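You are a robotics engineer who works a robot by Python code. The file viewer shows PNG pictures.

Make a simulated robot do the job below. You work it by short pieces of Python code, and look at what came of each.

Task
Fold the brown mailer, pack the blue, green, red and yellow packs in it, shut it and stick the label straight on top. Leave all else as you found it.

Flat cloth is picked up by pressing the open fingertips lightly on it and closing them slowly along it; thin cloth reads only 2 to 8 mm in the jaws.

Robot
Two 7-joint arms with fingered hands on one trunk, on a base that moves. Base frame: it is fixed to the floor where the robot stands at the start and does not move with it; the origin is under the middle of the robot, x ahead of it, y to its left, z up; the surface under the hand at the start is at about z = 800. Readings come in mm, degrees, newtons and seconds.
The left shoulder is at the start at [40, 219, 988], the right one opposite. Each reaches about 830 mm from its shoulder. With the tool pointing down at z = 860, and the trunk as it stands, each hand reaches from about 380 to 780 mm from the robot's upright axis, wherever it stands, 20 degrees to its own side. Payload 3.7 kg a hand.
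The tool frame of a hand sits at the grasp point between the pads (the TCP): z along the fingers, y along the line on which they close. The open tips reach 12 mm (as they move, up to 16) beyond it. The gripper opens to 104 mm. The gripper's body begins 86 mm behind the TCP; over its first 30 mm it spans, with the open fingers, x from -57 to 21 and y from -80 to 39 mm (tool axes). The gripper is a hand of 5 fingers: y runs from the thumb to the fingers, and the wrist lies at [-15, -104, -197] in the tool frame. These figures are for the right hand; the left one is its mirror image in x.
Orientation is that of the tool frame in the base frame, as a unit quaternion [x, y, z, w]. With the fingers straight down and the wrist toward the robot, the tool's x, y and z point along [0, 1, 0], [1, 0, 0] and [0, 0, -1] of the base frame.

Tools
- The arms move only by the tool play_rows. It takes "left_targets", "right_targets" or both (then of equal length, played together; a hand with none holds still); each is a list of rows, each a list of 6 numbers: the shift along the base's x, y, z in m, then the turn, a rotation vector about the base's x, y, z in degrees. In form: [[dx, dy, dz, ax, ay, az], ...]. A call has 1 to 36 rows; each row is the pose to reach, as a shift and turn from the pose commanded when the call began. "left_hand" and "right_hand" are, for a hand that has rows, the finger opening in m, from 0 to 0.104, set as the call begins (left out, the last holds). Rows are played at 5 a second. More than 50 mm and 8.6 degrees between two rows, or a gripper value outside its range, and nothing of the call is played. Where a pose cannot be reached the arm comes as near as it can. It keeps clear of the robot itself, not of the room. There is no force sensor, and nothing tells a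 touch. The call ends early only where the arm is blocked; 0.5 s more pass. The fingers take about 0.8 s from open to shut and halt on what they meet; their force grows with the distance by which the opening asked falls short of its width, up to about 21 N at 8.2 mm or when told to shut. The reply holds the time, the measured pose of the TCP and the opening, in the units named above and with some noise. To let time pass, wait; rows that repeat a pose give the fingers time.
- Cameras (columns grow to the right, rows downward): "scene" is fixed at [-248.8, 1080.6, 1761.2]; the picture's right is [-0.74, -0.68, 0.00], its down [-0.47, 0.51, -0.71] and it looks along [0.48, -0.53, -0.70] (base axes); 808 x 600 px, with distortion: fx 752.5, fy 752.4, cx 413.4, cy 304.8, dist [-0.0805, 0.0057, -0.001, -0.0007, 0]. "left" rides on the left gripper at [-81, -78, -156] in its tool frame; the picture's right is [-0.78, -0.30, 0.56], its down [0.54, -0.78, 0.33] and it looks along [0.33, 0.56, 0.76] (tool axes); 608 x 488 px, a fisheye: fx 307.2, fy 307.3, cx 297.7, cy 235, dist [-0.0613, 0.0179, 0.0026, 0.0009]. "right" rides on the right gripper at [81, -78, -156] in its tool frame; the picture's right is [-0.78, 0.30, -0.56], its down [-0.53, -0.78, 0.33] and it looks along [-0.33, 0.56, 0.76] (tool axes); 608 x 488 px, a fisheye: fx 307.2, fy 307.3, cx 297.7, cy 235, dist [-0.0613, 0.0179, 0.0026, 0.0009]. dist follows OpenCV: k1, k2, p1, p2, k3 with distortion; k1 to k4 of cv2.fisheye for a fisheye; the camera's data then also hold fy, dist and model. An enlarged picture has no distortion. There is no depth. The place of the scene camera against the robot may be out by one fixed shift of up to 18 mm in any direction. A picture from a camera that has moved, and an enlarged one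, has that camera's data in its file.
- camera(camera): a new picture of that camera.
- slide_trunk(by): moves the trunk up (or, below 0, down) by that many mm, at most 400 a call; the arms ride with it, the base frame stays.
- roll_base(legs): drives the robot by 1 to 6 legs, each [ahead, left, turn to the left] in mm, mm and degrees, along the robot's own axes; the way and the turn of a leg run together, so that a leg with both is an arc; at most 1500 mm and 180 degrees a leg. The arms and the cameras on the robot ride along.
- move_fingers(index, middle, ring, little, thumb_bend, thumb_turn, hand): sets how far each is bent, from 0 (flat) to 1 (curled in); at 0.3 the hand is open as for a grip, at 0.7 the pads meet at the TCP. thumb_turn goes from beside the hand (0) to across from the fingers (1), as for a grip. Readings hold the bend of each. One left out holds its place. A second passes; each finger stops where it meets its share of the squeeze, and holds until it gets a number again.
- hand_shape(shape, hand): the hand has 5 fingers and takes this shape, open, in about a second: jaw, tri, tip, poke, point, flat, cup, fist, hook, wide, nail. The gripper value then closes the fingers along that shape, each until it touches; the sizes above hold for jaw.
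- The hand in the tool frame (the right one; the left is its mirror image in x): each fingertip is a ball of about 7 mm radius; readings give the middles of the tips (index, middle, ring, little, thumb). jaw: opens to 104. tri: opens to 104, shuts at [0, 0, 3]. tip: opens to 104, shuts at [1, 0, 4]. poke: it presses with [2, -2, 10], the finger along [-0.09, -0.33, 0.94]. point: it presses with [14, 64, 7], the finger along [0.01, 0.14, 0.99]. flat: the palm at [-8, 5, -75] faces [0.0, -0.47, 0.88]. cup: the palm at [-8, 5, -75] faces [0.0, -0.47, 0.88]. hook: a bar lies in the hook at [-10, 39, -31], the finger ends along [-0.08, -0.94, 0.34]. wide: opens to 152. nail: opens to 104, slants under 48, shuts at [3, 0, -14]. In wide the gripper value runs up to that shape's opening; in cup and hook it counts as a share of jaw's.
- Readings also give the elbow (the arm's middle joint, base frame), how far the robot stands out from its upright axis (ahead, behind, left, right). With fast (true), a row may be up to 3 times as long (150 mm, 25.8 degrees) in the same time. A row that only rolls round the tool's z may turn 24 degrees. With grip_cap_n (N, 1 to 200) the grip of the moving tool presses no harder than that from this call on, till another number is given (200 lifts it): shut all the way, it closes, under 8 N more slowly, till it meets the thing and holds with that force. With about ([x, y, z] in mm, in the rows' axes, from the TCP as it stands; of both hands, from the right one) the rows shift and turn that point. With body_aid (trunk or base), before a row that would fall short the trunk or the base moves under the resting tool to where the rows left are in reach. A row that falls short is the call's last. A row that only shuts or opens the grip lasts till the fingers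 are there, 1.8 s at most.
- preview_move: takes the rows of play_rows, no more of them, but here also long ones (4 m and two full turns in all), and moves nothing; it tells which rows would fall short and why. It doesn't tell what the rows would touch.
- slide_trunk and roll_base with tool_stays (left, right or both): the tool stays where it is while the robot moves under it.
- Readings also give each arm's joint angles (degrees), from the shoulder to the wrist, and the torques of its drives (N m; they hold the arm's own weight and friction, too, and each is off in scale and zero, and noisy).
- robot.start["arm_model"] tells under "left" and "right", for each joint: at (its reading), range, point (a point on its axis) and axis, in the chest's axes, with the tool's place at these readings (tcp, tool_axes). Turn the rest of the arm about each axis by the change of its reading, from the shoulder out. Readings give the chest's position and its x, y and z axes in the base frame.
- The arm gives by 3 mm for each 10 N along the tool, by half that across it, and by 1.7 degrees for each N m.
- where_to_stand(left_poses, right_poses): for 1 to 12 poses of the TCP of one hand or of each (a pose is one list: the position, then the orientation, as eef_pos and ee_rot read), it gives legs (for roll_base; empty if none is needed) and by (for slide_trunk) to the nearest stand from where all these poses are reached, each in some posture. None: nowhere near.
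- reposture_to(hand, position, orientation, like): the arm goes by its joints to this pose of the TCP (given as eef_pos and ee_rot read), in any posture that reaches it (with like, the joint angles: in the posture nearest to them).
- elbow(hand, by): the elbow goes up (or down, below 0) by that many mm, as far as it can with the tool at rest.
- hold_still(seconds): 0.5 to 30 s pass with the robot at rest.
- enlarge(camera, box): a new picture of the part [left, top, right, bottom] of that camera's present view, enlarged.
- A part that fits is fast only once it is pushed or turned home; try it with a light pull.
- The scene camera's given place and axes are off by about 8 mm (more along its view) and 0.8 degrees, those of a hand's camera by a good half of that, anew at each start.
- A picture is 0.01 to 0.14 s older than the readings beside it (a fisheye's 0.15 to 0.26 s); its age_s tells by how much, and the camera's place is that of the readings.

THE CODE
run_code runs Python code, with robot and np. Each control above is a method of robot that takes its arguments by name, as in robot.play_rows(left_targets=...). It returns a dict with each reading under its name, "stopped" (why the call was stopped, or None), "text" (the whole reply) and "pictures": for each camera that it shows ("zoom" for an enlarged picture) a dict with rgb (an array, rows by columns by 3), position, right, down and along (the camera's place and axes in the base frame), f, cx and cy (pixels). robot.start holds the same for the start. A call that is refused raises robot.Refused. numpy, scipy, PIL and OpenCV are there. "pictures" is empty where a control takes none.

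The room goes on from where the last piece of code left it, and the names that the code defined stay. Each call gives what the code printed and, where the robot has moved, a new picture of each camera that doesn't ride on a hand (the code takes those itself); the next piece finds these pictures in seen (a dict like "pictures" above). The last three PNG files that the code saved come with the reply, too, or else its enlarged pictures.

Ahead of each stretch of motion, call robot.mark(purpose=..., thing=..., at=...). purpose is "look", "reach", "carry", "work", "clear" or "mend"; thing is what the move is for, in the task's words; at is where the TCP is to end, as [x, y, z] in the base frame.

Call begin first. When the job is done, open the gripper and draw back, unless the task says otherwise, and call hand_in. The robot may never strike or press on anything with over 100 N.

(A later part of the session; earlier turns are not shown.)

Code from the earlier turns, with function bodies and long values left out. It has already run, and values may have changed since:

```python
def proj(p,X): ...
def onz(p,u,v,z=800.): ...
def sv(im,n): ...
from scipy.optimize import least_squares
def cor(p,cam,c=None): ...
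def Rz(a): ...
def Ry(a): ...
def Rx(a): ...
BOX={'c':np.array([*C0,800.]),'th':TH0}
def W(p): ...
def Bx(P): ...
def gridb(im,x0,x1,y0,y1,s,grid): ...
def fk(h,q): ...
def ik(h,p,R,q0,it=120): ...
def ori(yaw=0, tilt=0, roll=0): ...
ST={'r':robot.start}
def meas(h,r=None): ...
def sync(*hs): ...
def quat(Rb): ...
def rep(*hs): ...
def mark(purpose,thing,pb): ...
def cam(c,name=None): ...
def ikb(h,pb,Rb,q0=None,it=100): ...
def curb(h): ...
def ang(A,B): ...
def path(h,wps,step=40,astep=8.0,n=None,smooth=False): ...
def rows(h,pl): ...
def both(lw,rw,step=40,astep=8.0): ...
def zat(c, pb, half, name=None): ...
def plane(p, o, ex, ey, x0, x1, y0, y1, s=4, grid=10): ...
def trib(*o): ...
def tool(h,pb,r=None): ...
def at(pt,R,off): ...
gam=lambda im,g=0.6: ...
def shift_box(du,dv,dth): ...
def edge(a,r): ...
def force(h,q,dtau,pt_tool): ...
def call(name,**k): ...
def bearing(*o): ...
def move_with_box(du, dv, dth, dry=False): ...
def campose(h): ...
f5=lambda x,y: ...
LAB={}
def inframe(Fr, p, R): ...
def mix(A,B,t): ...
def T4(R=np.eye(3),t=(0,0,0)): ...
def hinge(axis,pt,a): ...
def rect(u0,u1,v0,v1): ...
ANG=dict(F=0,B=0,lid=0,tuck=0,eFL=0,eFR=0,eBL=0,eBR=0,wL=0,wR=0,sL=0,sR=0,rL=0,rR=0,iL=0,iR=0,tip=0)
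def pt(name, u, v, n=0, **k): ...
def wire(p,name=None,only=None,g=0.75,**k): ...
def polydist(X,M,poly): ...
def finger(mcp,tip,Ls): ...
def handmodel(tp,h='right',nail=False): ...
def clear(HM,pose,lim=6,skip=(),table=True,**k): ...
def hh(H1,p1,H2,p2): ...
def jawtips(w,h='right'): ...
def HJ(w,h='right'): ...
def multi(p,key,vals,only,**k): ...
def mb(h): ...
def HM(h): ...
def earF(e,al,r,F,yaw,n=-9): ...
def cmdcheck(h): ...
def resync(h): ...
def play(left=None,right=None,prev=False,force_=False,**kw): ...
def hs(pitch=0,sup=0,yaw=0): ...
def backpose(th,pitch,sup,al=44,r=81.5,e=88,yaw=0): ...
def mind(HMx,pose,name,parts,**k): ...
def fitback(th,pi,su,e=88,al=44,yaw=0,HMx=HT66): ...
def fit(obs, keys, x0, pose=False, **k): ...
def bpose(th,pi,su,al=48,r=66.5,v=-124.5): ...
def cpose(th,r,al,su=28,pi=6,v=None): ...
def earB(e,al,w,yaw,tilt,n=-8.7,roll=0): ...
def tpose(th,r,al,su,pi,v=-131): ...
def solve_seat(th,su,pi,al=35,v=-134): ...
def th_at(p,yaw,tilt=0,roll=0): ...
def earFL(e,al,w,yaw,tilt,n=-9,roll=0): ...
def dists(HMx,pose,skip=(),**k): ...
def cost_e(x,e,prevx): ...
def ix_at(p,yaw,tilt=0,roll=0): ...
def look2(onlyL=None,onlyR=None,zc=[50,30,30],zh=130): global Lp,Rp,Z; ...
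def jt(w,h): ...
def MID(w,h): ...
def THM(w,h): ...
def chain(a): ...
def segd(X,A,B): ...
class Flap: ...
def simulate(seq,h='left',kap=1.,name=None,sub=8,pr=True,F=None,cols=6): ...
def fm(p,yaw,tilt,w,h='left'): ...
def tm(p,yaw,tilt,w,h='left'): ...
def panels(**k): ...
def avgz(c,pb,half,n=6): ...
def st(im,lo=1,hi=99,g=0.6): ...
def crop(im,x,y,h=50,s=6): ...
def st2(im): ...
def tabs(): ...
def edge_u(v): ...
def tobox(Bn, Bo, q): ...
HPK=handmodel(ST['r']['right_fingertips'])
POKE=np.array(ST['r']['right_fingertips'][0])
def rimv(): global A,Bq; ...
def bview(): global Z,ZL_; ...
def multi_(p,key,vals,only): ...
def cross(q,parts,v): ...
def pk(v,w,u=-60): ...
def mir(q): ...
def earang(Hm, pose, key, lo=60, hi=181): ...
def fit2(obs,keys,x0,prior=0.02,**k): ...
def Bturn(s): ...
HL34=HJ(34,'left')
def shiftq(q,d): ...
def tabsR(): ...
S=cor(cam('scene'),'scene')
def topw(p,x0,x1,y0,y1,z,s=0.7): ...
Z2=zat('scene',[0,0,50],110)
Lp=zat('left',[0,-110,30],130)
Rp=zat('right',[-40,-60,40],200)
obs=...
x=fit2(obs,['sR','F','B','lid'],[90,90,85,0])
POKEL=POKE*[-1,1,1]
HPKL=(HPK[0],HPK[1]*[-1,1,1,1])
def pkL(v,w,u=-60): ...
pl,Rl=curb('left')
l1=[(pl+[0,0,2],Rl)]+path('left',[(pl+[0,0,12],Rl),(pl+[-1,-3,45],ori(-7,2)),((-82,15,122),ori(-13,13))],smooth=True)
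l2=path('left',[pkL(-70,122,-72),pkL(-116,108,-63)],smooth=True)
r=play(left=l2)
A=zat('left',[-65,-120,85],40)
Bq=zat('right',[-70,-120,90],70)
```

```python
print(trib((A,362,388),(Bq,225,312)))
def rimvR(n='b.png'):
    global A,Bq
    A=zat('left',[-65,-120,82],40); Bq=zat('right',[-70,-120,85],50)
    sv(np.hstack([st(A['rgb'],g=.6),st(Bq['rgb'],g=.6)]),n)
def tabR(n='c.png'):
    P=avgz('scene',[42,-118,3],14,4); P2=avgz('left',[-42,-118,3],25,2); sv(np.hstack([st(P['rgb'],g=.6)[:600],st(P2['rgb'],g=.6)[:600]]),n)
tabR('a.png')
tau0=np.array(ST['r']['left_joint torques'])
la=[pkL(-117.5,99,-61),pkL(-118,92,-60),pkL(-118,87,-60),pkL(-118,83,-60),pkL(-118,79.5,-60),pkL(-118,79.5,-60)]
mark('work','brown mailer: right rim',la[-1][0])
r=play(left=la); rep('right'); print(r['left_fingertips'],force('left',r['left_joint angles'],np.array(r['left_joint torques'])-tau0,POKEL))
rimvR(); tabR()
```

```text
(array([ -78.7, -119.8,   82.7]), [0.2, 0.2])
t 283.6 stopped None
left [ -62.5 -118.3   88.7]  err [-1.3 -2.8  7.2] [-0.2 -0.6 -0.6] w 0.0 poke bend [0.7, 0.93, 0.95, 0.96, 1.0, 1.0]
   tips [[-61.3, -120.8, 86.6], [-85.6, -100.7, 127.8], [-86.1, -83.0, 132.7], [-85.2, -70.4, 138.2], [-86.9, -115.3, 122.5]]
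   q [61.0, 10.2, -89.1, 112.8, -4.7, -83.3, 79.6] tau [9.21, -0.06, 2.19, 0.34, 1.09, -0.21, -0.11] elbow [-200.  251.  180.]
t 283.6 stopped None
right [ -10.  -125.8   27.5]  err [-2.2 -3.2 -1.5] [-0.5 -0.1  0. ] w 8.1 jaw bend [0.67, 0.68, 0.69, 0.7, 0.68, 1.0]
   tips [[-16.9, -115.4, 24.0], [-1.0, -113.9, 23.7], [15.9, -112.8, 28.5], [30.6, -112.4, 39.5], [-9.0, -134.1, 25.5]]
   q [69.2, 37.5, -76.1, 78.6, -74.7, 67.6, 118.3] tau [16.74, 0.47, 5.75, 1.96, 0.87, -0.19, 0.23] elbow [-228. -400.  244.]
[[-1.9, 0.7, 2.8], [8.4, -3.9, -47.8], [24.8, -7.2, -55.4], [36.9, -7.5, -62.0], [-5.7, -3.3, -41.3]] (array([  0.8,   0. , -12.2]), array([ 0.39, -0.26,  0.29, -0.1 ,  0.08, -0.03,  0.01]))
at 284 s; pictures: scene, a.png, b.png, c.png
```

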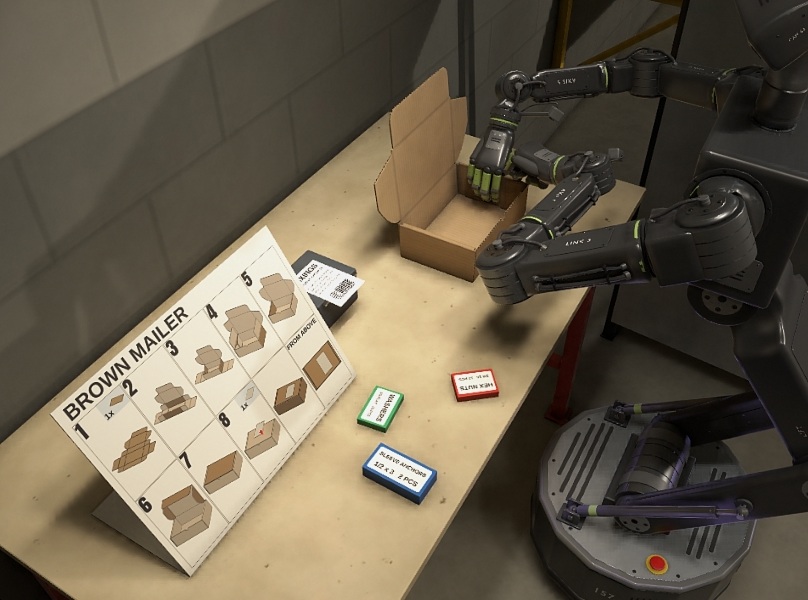

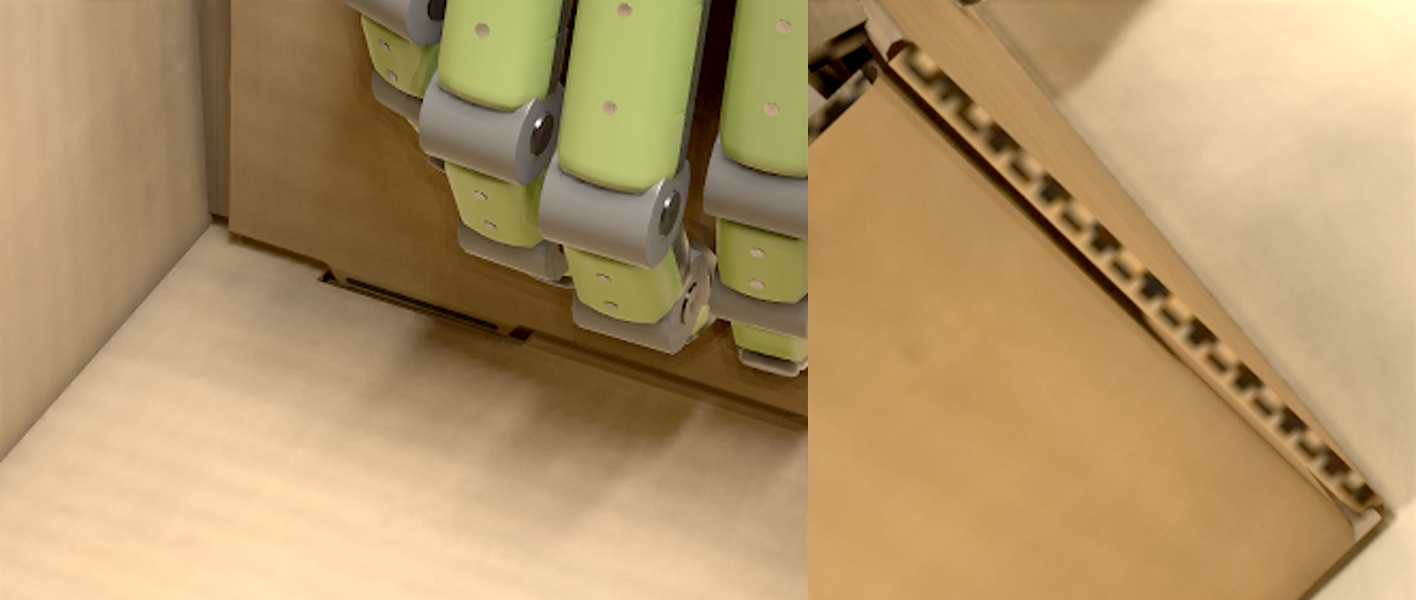

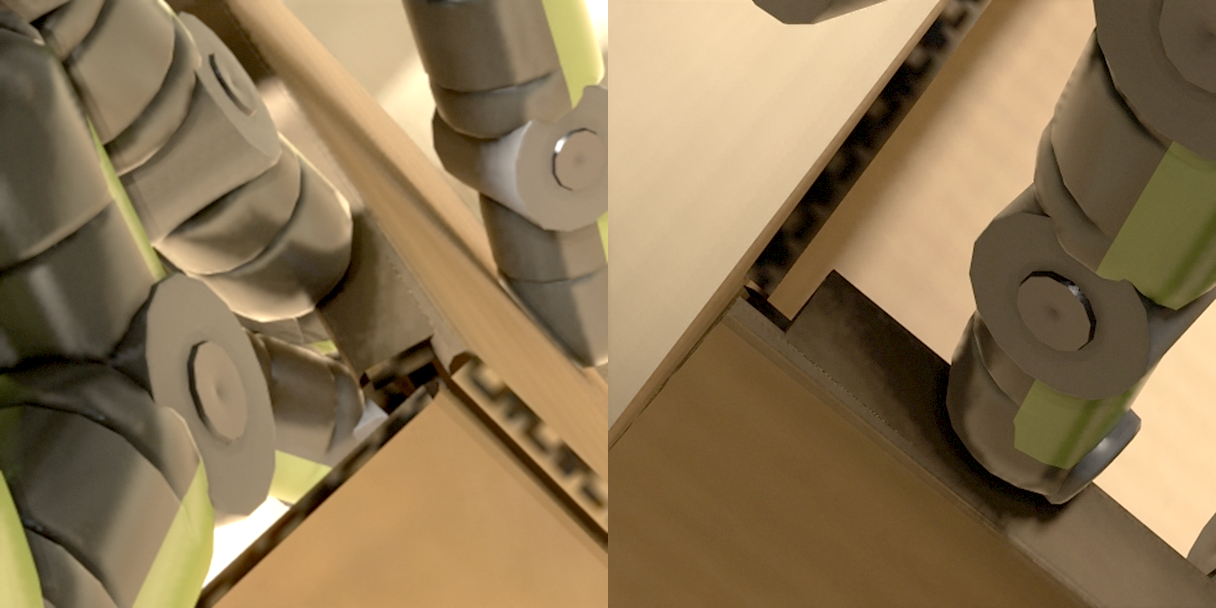

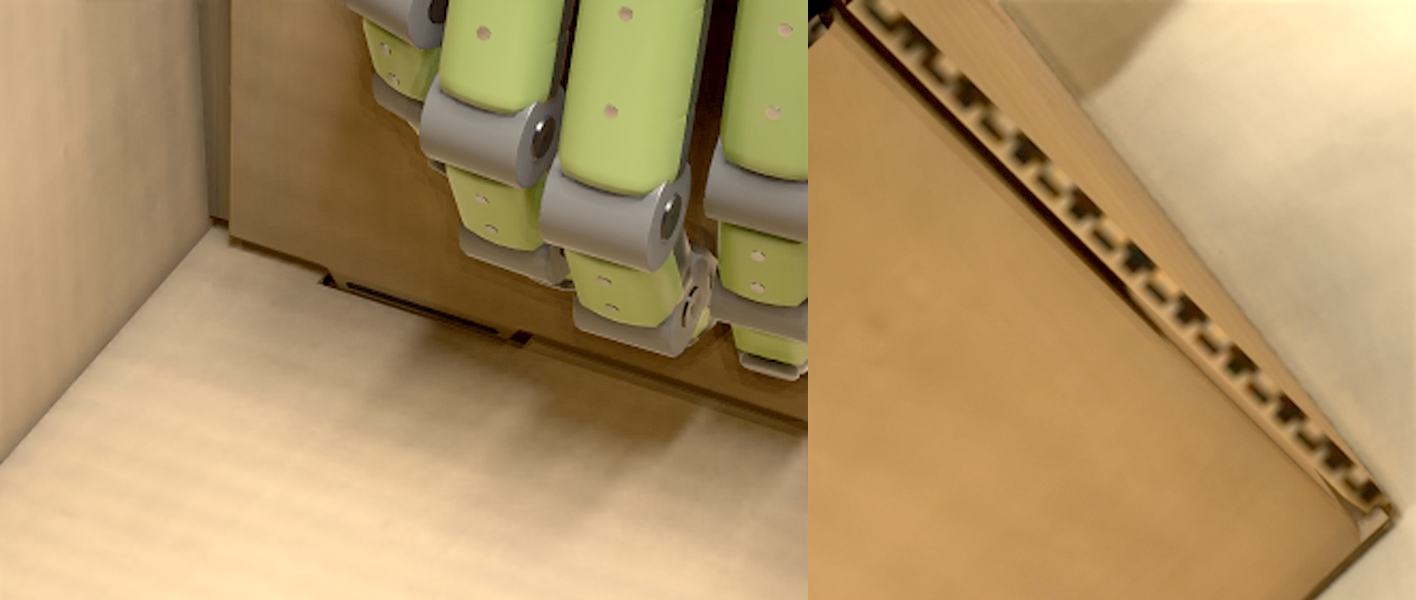

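```python
pr,Rr=curb('right')
la=[pkL(-117.3,w,-59.5) for w in (75,71,68,68)]; ra=[(pr+[0,0.5,-d],Rr) for d in (3,6,8,8)]
r=play(left=la,right=ra); print(r['left_fingertips'],force('left',r['left_joint angles'],np.array(r['left_joint torques'])-tau0,POKEL))
rimvR(); tabR()
```

```text
t 284.9 stopped None
left [ -65.8 -118.3   88.3]  err [-5.1 -3.5 18.3] [-0.6 -1.6 -0.7] w 0.0 poke bend [0.69, 0.93, 0.95, 0.96, 1.0, 1.0]
   tips [[-61.0, -122.0, 86.3], [-89.4, -100.4, 126.9], [-90.0, -82.6, 131.7], [-89.2, -70.0, 137.1], [-90.7, -115.0, 121.7]]
   q [60.1, 10.6, -89.6, 112.8, -6.6, -82.5, 80.2] tau [3.22, 3.03, -2.16, -4.23, 3.28, -0.62, -0.23] elbow [-204.  253.  180.]
right [ -11.2 -125.8   27.2]  err [-3.4 -3.7  6.2] [-0.3 -0.4 -0.1] w 8.1 jaw bend [0.68, 0.68, 0.68, 0.7, 0.68, 1.0]
   tips [[-17.7, -115.1, 24.2], [-2.2, -113.9, 23.5], [14.9, -112.7, 27.9], [29.3, -112.5, 39.6], [-10.3, -134.1, 25.1]]
   q [68.9, 37.2, -76.0, 77.9, -74.7, 67.3, 117.7] tau [12.14, -0.52, 2.42, 1.79, 0.68, -0.25, 0.03] elbow [-223. -395.  241.]
[[-1.8, 3.9, 4.7], [8.4, -3.9, -47.8], [24.8, -7.2, -55.4], [36.9, -7.5, -62.0], [-5.7, -3.3, -41.3]] (array([  7.3,  -3.4, -28.3]), array([-0.57, -0.15,  0.38, -0.05,  0.04, -0.05,  0.07]))
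at 285 s; pictures: scene, b.png, c.png
```

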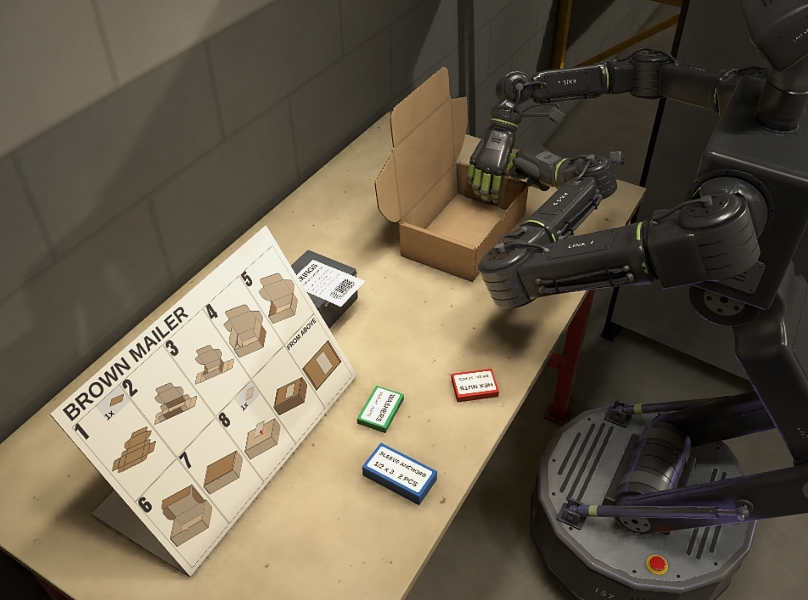

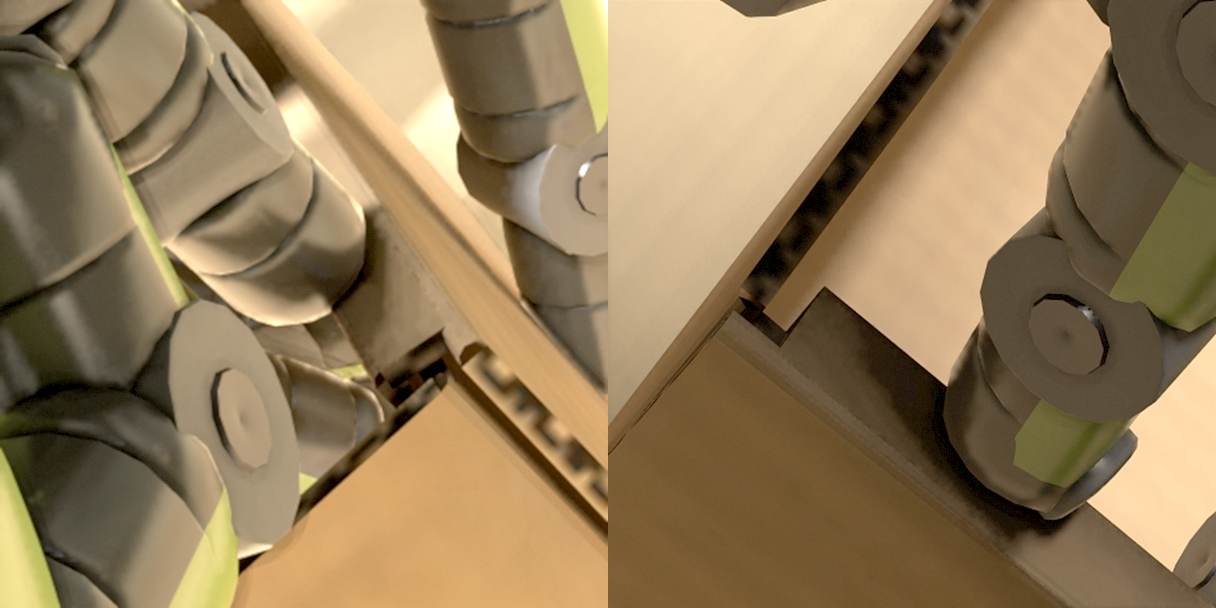

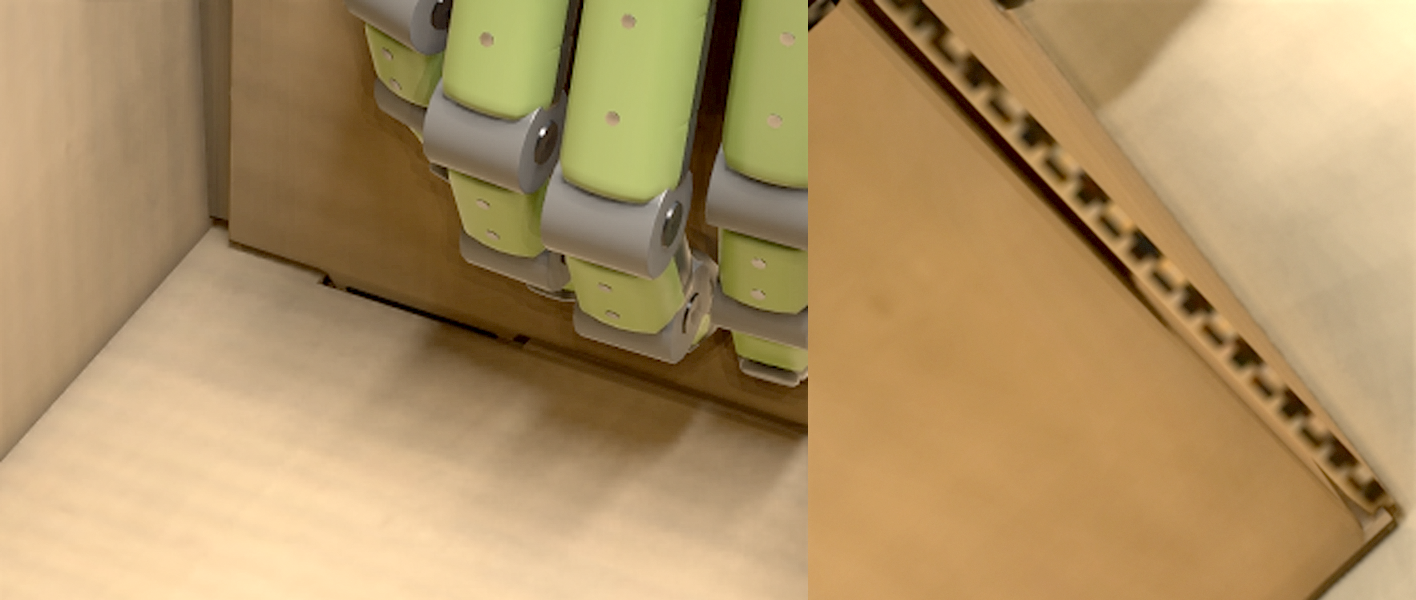

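```python
la=[pkL(-116.5,w,-58.5) for w in (64.5,61,60,60)]; ra=[(pr+[0.5,1,-d],Rr) for d in (10,12,12,12)]
r=play(left=la,right=ra); print(r['left_fingertips'],force('left',r['left_joint angles'],np.array(r['left_joint torques'])-tau0,POKEL))
rimvR(); tabR()
```

```text
t 286.2 stopped None
left [ -64.1 -115.5   87.5]  err [-4.5 -1.4 25.5] [-1.  -2.3 -0.7] w 0.0 poke bend [0.7, 0.93, 0.95, 0.96, 1.0, 1.0]
   tips [[-60.4, -119.0, 85.9], [-88.3, -97.3, 125.7], [-88.9, -79.5, 130.3], [-88.2, -66.9, 135.7], [-89.5, -111.9, 120.6]]
   q [59.7, 11.0, -89.6, 112.5, -7.6, -81.6, 80.5] tau [-1.62, 4.21, -6.31, -5.53, 5.49, -0.99, -0.45] elbow [-206.  256.  177.]
right [ -11.6 -124.9   26.7]  err [-4.3 -3.3  9.7] [-0.5 -0.5 -0.1] w 8.6 jaw bend [0.68, 0.68, 0.69, 0.7, 0.68, 1.0]
   tips [[-18.1, -114.2, 23.6], [-2.5, -114.3, 23.8], [15.8, -112.8, 25.9], [28.9, -111.6, 39.1], [-10.7, -133.2, 24.7]]
   q [68.8, 36.9, -76.1, 77.4, -74.8, 67.3, 117.5] tau [10.54, -1.26, 1.98, 1.54, 0.49, -0.49, -0.01] elbow [-224. -396.  242.]
[[-2.0, 3.1, 3.9], [8.4, -3.9, -47.8], [24.8, -7.2, -55.4], [36.9, -7.5, -62.0], [-5.7, -3.3, -41.3]] (array([  4.7,  -2.6, -38.3]), array([-0.57, -0.32,  0.43, -0.08,  0.05, -0.05,  0.03]))
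at 286 s; pictures: scene, b.png, c.png
```

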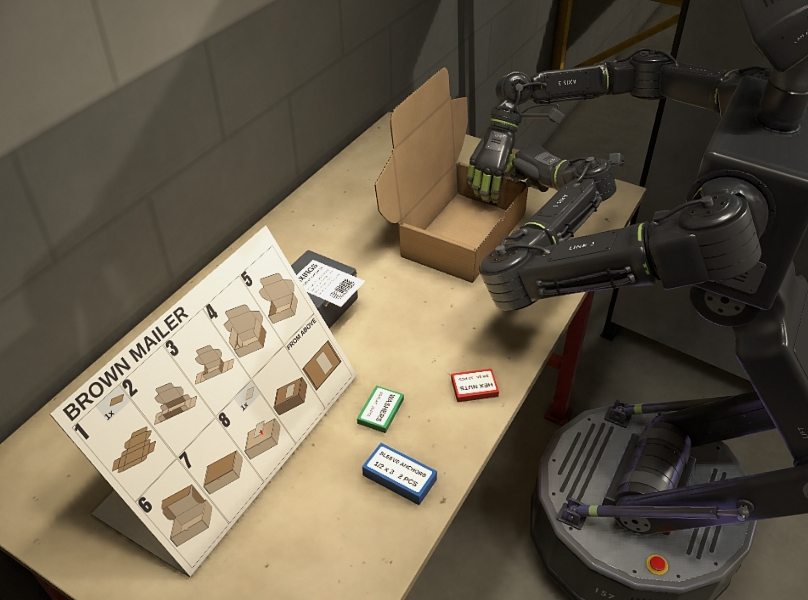

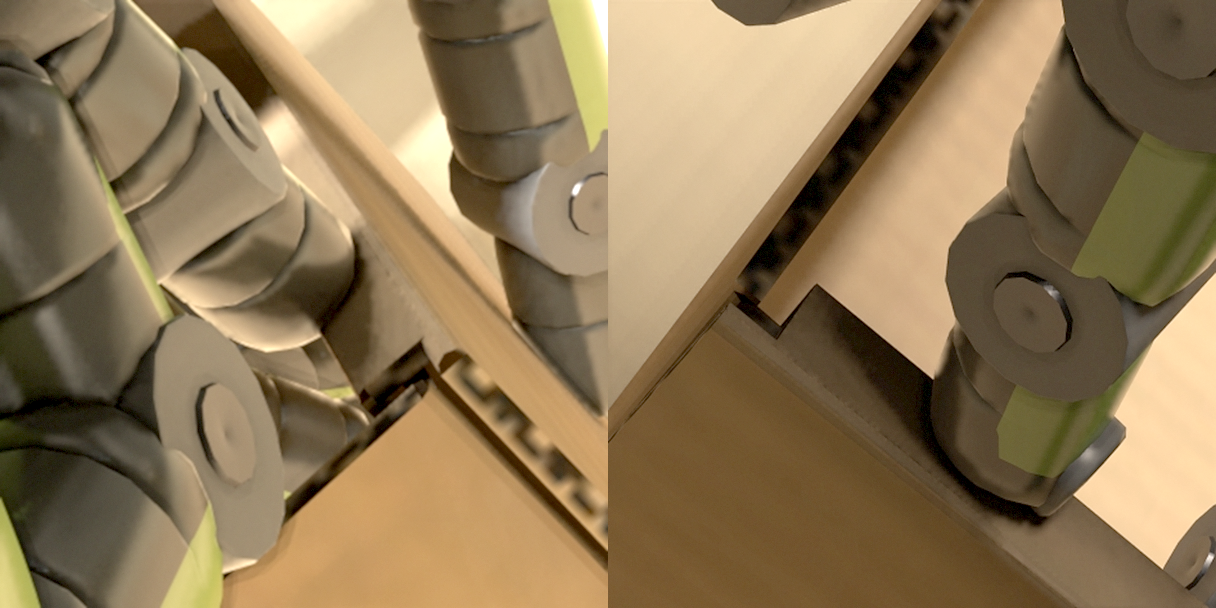

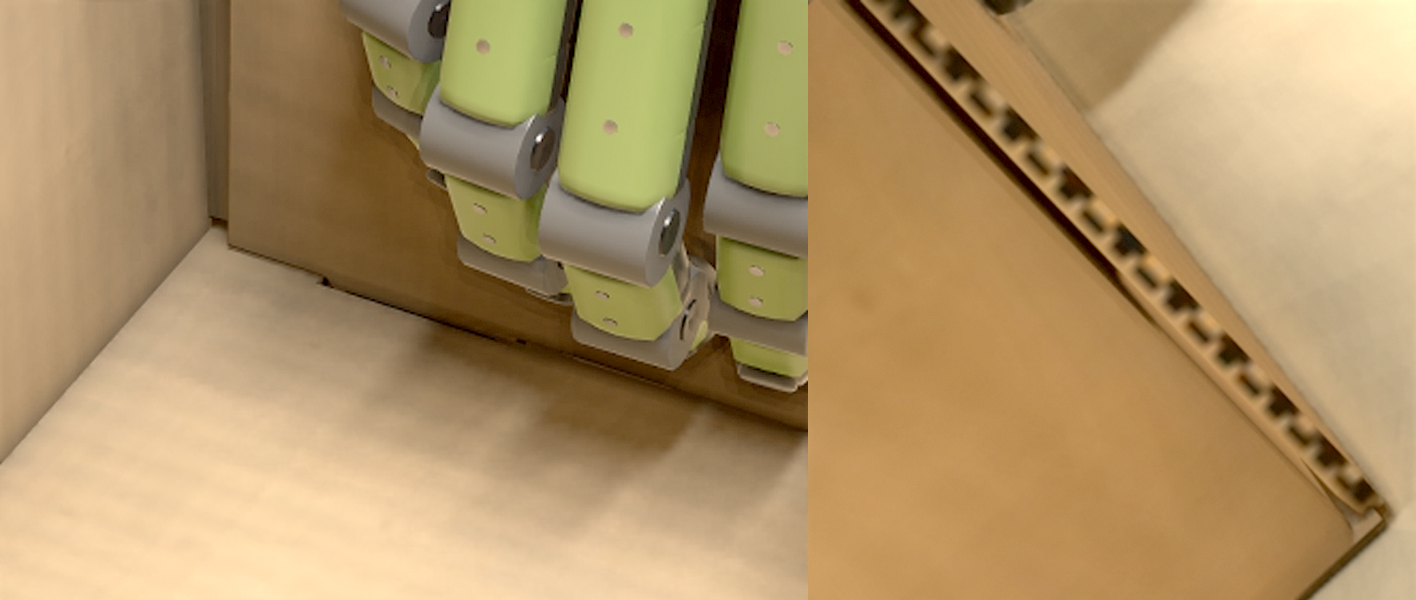

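```python
PZ={}
for n,pb in (('blue',[186,623,815]),('green',[297,548,810]),('red',[216,403,810]),('yellow',[782,-89,810])):
    PZ[n]=zat('scene',Bx(pb),36 if n!='yellow' else 24); print(n,Bx(pb).round(),PZ[n]['rgb'].shape)
sv(np.hstack([gam(PZ[n]['rgb'],.8) for n in ('blue','green')]),'a.png'); sv(np.hstack([gam(PZ[n]['rgb'],.8) for n in ('red','yellow')]),'b.png')
print(LAB)
```

```text
blue [-179.  581.   15.] (603, 808, 3)
green [-88. 483.  10.] (603, 808, 3)
red [-198.  360.   10.] (603, 808, 3)
yellow [ 245. -245.   10.] (603, 808, 3)
{'nearR': array([476.7, 387.2, 875.4]), 'nearL': array([458.9, 459.3, 872.9]), 'farR': array([588. , 415.1, 876.9]), 'farL': array([569.1, 490.6, 873.3]), 'dispNRbot': array([514.5, 376. , 801.4]), 'dispNRtop': array([515.4, 374.6, 874.8]), 'dispFRtop': array([617.9, 401.7, 874.5]), 'barL': array([477.4, 478.3, 874.4])}
at 286 s; pictures: a.png, b.png
```

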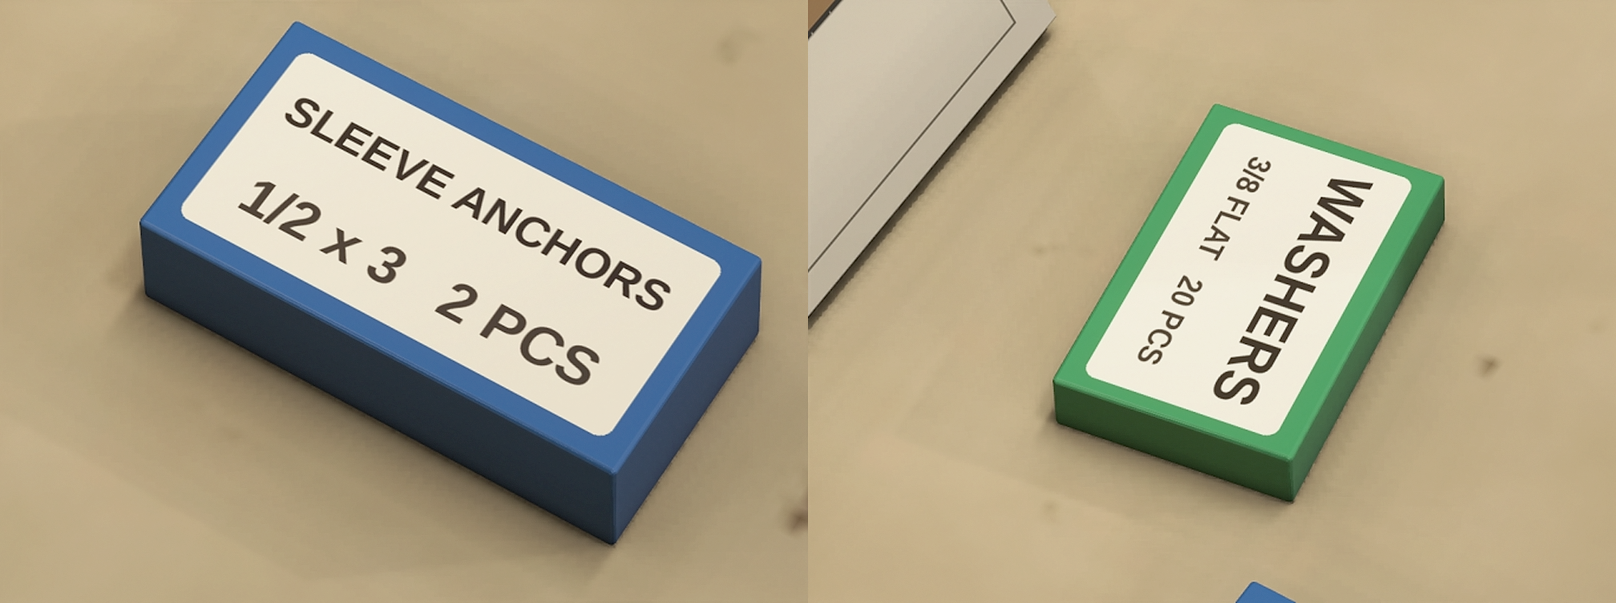

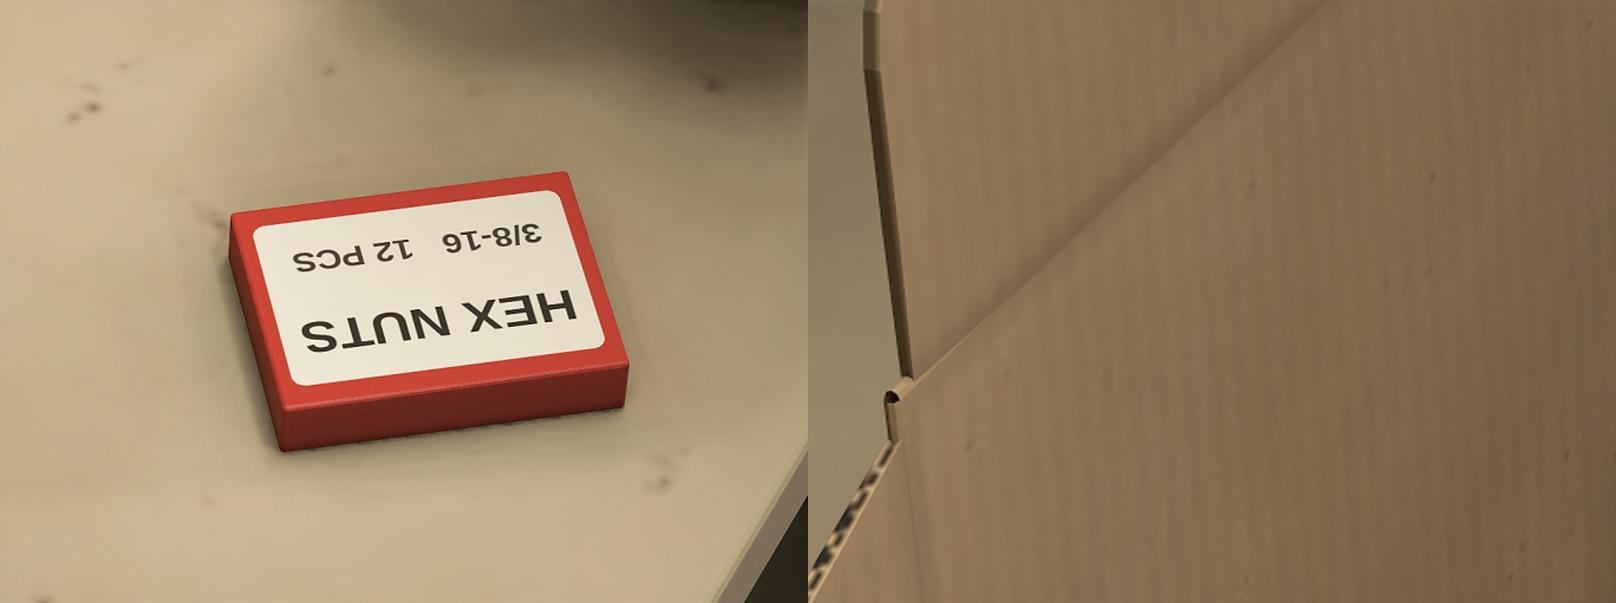

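```python
def fitpack(p,top,bot):
    # top: four corners in order; bot: {index: pixel}
    P0=np.array([Bx(onz(p,*t,820)) for t in top]); c=P0.mean(0); e=P0[1]-P0[0]; f_=P0[3]-P0[0]
    sg=np.sign(e[0]*f_[1]-e[1]*f_[0])
    def cs(x): return [np.array([x[0],x[1],0])+Rz(x[2])@[a*x[3]/2,sg*b*x[4]/2,0] for a,b in ((-1,-1),(1,-1),(1,1),(-1,1))]
    def f(x):
        C=cs(x); o=[]
        for i,t in enumerate(top): o+=list(proj(p,W(C[i]+[0,0,x[5]]))-t)
        for i,t in bot.items(): o+=list(proj(p,W(C[i]))-t)
        return o
    s=least_squares(f,[c[0],c[1],np.degrees(np.arctan2(e[1],e[0])),np.linalg.norm(e),np.linalg.norm(f_),20]); x=s.x
    if x[4]>x[3]: x[2]+=90; x[3],x[4]=x[4],x[3]
    x[2]=(x[2]+90)%180-90
    print(x.round(1),np.abs(s.fun).max().round(1)); return {'c':W([x[0],x[1],0]),'th':x[2]+BOX['th'],'L':x[3],'W':x[4],'H':x[5]}
PK={}
PK['blue']=fitpack(PZ['blue'],[(296,21),(762,260),(614,474),(139,222)],{3:(146,294),2:(613,545),1:(759,331)})
PK['green']=fitpack(PZ['green'],[(407,103),(637,178),(485,461),(245,380)],{3:(248,421),2:(485,502),1:(636,219)})
PK['red']=fitpack(PZ['red'],[(230,213),(568,171),(629,365),(282,409)],{3:(283,452),2:(625,406),0:(229,257)})
sv(np.clip(crop(S['rgb'],428,147,25,12),0,255).astype(np.uint8),'a.png')
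Zb=zat('scene',Bx([380,600,900]),170); sv(gam(Zb['rgb'],.8),'b.png')
```

```text
[-182.4  570.5   -1.6   99.5   51.4   22.9] 0.8
[-91.8 476.7 -82.6  74.2  49.8  12.8] 1.4
[-201.7  356.6   39.2   69.7   51.2   13.2] 2.2
at 286 s; pictures: a.png, b.png
```

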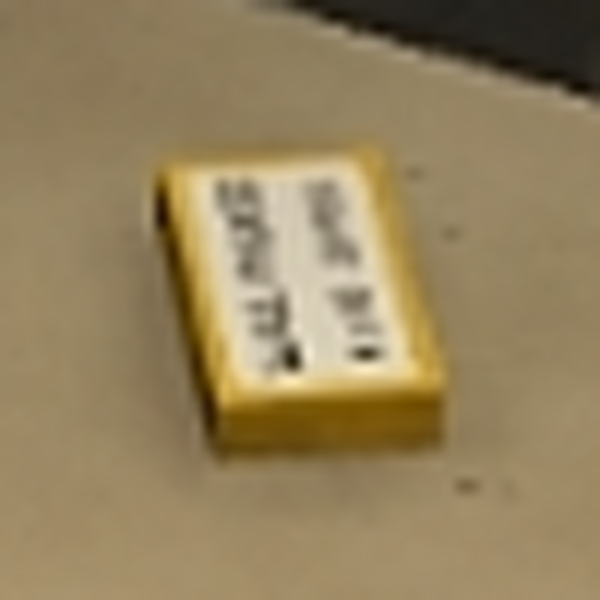

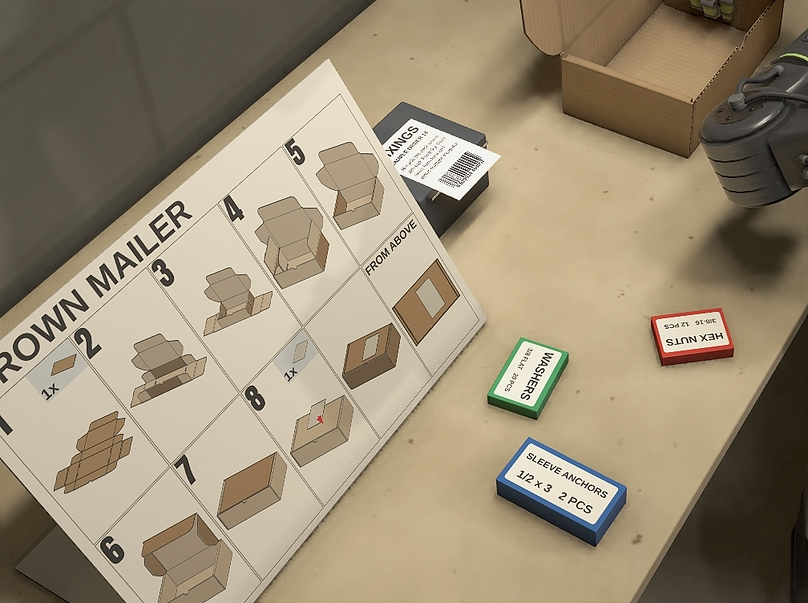

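```python
cv=lambda X,Y:(403+(X+.5)/12-.5,122+(Y+.5)/12-.5)
PK['yellow']=fitpack(S,[cv(158,160),cv(383,145),cv(447,388),cv(215,400)],{3:cv(217,458),2:cv(443,447)})
print('board foot',Bx(onz(Zb,487,322,800)).round(),Bx(onz(Zb,262,590,800)).round(),'edge',edge_u(0),edge_u(570))
print({k:Bx(v).round() for k,v in LAB.items()})
def pkb(n): return Bx(PK[n]['c']),PK[n]['th']-BOX['th']
def grasp(n,yaw,w,h='left',tilt=0,dx=5):
    c,_=pkb(n); return at([c[0],c[1],w],ori(yaw,tilt),[dx if h=='left' else -dx,0,0])
G={'blue':grasp('blue',88.4,14),'green':grasp('green',7.4,12.5),'red':grasp('red',39.2,12.5),'red2':grasp('red',-50.8,12.5)}
q0=ST['r']['left_joint angles']
for n,q in G.items(): print(n,q[0].round(),ikb('left',*q,q0),ikb('left',q[0]+[0,0,100],q[1],q0))
for v in (48,-48): print(v,ikb('left',np.array([0,v,17.]),ori(0,0),q0),clear(HJ(66,'left'),(np.array([0,v-5,17.]),ori(0,0)),lim=15))
c,th=pkb('yellow'); print(c,th)
for yaw in (th+90,th-90):
    for tilt in (0,15,30):
        q=grasp('yellow',yaw,13,'right',tilt); print(round(yaw),tilt,ikb('right',*q),clear(HJ(70),q,lim=25))
```

```text
[ 223.  -248.3  -53.5   89.8   45.1   13.3] 0.2
board foot [-18. 434.   0.] [-14. 767.   0.] edge -282.3808006890958 -282.776320852818
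{'nearR': array([ 52., 287.,  75.]), 'nearL': array([ 51., 361.,  73.]), 'farR': array([167., 290.,  77.]), 'farL': array([165., 367.,  73.]), 'dispNRbot': array([ 87., 268.,   1.]), 'dispNRtop': array([ 87., 266.,  75.]), 'dispFRtop': array([193., 270.,  74.]), 'barL': array([ 73., 376.,  74.])}
blue [-177.  570.   14.] (array([ 30.,  88., -52., 105.,  46., -83., 115.]), np.float64(0.0), np.float64(0.0), 32, array([-461.,  531.,  317.])) (array([ 21.,  95., -30., 110.,  56., -91., 108.]), np.float64(0.0), np.float64(0.0), 24, array([-477.,  531.,  359.]))
green [-91. 472.  12.] (array([ 46.,  88., -69., 104.,  59., -36.,  40.]), np.float64(0.0), np.float64(0.0), 40, array([-462.,  531.,  321.])) (array([ 57.,  93., -64., 109.,  72., -50.,  30.]), np.float64(0.0), np.float64(0.0), 35, array([-482.,  532.,  343.]))
red [-199.  353.   12.] (array([ 31.,  84., -62., 140.,  25., -83., 105.]), np.float64(0.0), np.float64(0.0), 4, array([-451.,  528.,  294.])) (array([ 40.,  90., -48., 144.,  47., -90.,  97.]), np.float64(16.7), np.float64(2.8), 0, array([-466.,  531.,  332.]))
red2 [-206.  353.   12.] (array([ 52.,  98., -82., 119., 110., -32., -49.]), np.float64(0.0), np.float64(0.0), 25, array([-502.,  531.,  351.])) (array([ 71., 104., -80., 124., 112., -50., -40.]), np.float64(0.0), np.float64(0.0), 20, array([-538.,  527.,  356.]))
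48 (array([ 65.,  25., -81.,  99.,  33., -80.,  74.]), np.float64(0.0), np.float64(0.0), 35, array([-216.,  335.,  215.])) ['floor-idx3 4', 'floor-mid3 3', 'floor-ring3 7', 'floor-th3 4', 'table-mid3 6']
-48 (array([ 68.,   9., -84.,  87.,  32., -83.,  79.]), np.float64(0.0), np.float64(0.0), 32, array([-191.,  247.,  218.])) ['floor-idx3 4', 'floor-mid3 3', 'floor-ring3 7', 'floor-th3 4', 'table-mid3 6']
[ 223.03226599 -248.3021104     0.        ] -53.48150154918727
37 0 (array([ 75.,  18., -77.,  20., -76.,  49., 134.]), np.float64(36.2), np.float64(1.0), 18, array([-174., -264.,  266.])) ['wR-cam 16', 'table-mid3 2']
37 15 (array([ 70.,  20., -63.,  20., -70.,  43., 118.]), np.float64(13.0), np.float64(0.4), 18, array([-180., -281.,  252.])) ['table-th3 -7']
37 30 (array([ 67.,  17., -50.,   8., -51.,  45.,  88.]), np.float64(0.2), np.float64(0.0), 6, array([-191., -299.,  229.])) ['table-th3 -7']
-143 0 (array([  85.,   -2., -101.,    2.,  -97.,  106.,  -31.]), np.float64(150.7), np.float64(11.1), 0, array([-165., -227.,  309.])) ['table-mid3 2']
-143 15 (array([  86.,   -4., -103.,    2.,  -96.,  114.,  -26.]), np.float64(182.4), np.float64(20.1), 0, array([-164., -218.,  316.])) ['table-th3 -7']
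-143 30 (array([  82.,    1., -106.,   19., -111.,  108.,  -31.]), np.float64(148.8), np.float64(33.1), 7, array([-173., -172.,  278.])) ['table-th3 -7']
at 286 s; pictures: none, as the robot has not moved
```

```python
la=[pkL(-116.5,w,-59) for w in (70,82,94)]; ra=[(pr+[0,1.5,-d],Rr) for d in (6,1,0.5)]
mark('clear','brown mailer: right side wall',[-80,-35,128])
r=play(left=la,right=ra,quiet=True)
la=path('left',[pkL(-108,110,-66),((-84,-35,130),ori(-14,20))],smooth=True)
print([hh(HPKL,q,HJ(30),mb('right')) for q in la])
ra=[(pr+[0,1.5,0],Rr)]*3+[(pr+[0,2,d],Rr) for d in (10,28)]
r=play(left=la,right=ra,rh=32)
tabR()
Lp=zat('left',[0,-118,20],110); Rp=cor(cam('right'),'right'); sv(np.hstack([st(Lp['rgb'],g=.6)[:488],gam(Rp['rgb'],.7)]),'a.png')
```

```text
['idx3-palm 27', 'idx3-palm 42', 'idx3-idx1 66']
t 288.7 stopped None
left [-85.5 -36.3 131.2]  err [-1.5 -1.3  1.2] [ 0.8 -0.1 -0.9] w 0.0 poke bend [0.71, 0.93, 0.95, 0.96, 1.0, 1.0]
   tips [[-85.2, -38.7, 127.6], [-102.8, -23.6, 174.9], [-104.1, -6.4, 181.2], [-103.4, 5.9, 187.4], [-103.7, -37.9, 168.8]]
   q [65.0, 18.8, -78.7, 126.9, 14.4, -97.3, 74.9] tau [14.24, -1.68, 5.9, 1.75, -1.06, 0.24, 0.01] elbow [-199.  303.  203.]
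right [ -11.6 -123.    56.9]  err [-3.8 -2.4 -0.1] [-0.5 -0.2 -0.1] w 31.9 jaw bend [0.58, 0.57, 0.58, 0.58, 0.58, 1.0]
   tips [[-20.0, -99.9, 53.0], [-2.5, -98.8, 53.0], [15.2, -98.5, 56.9], [28.4, -95.2, 68.6], [-9.3, -146.6, 54.6]]
   q [71.9, 38.1, -75.3, 80.7, -74.1, 69.7, 121.2] tau [15.66, 0.72, 5.46, 0.41, 0.68, -0.37, -0.02] elbow [-225. -403.  258.]
at 289 s; pictures: scene, c.png, a.png
```

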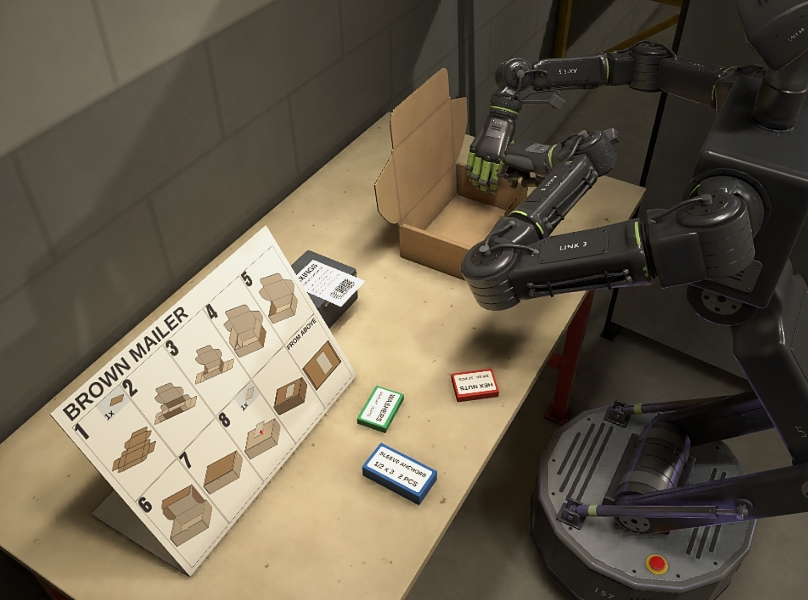

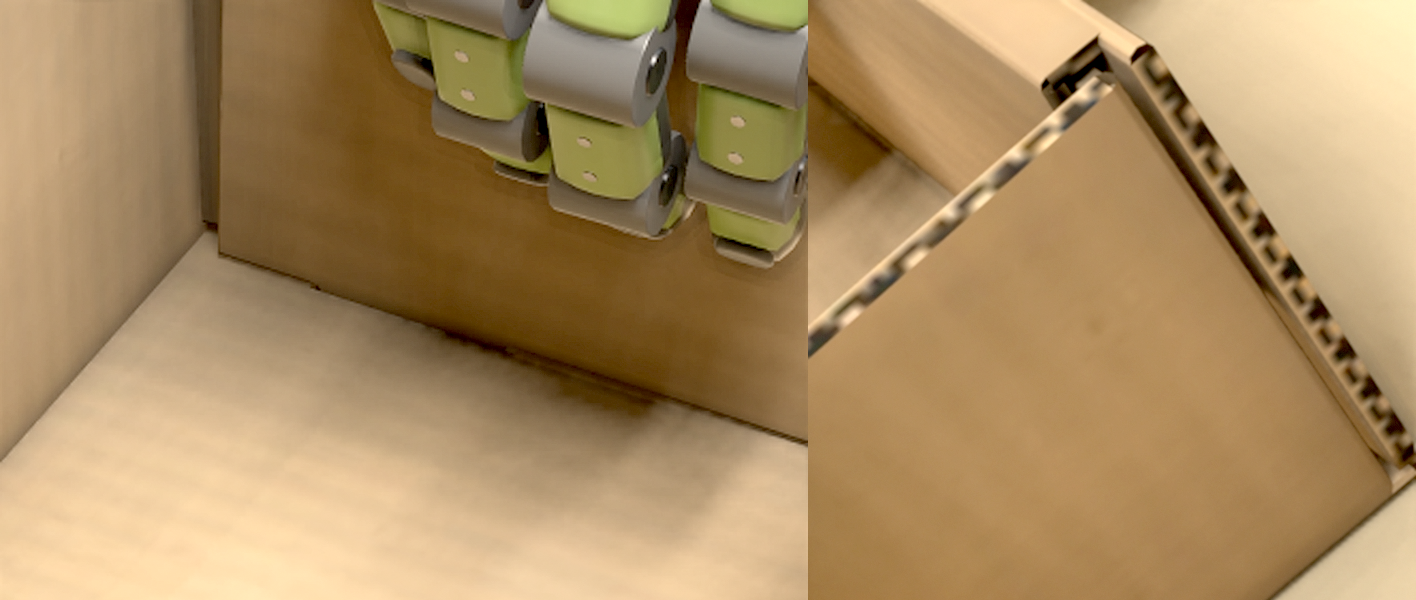

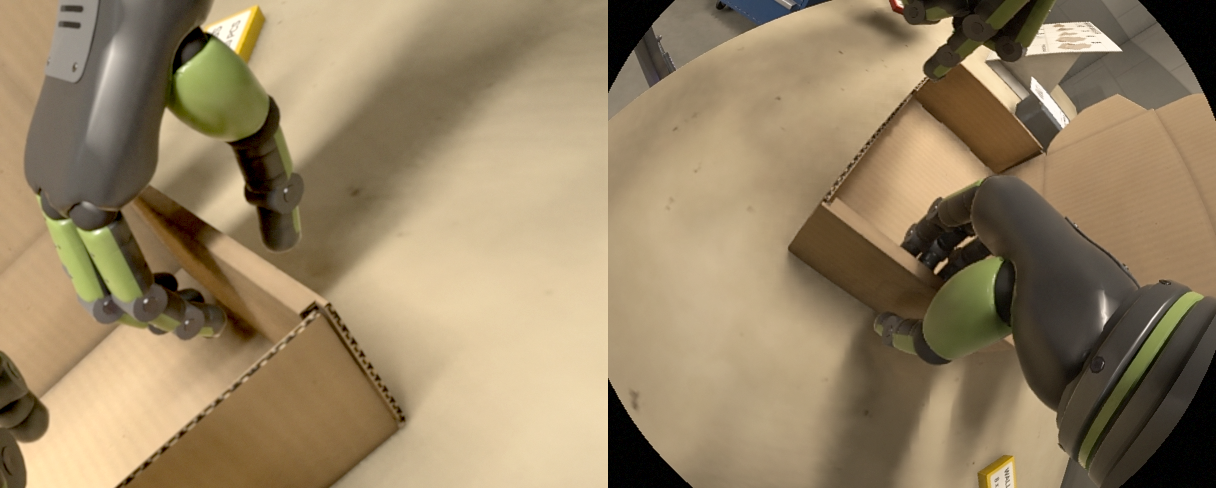

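```python
P2=avgz('right',[-42,118,3],20,5); P3=avgz('right',[42,118,3],20,5); P1=avgz('right',[-72,120,78],20,3)
sv(np.hstack([st(crop(P2['rgb'],304,304,150,2),g=.6),st(crop(P3['rgb'],304,304,150,2),g=.6),st(crop(P1['rgb'],304,304,150,2),g=.7)]),'a.png')
Za=avgz('scene',[-75,122,78],12,3); Zc=avgz('scene',[-75,-122,78],12,3); Zd=avgz('scene',[78,122,78],12,3); Ze=avgz('scene',[78,-122,78],12,3)
sv(np.vstack([np.hstack([st(z['rgb'],g=.7)[100:500,100:700] for z in (Za,Zc)]),np.hstack([st(z['rgb'],g=.7)[100:500,100:700] for z in (Zd,Ze)])]),'b.png')
```

```text
at 289 s; pictures: a.png, b.png
```

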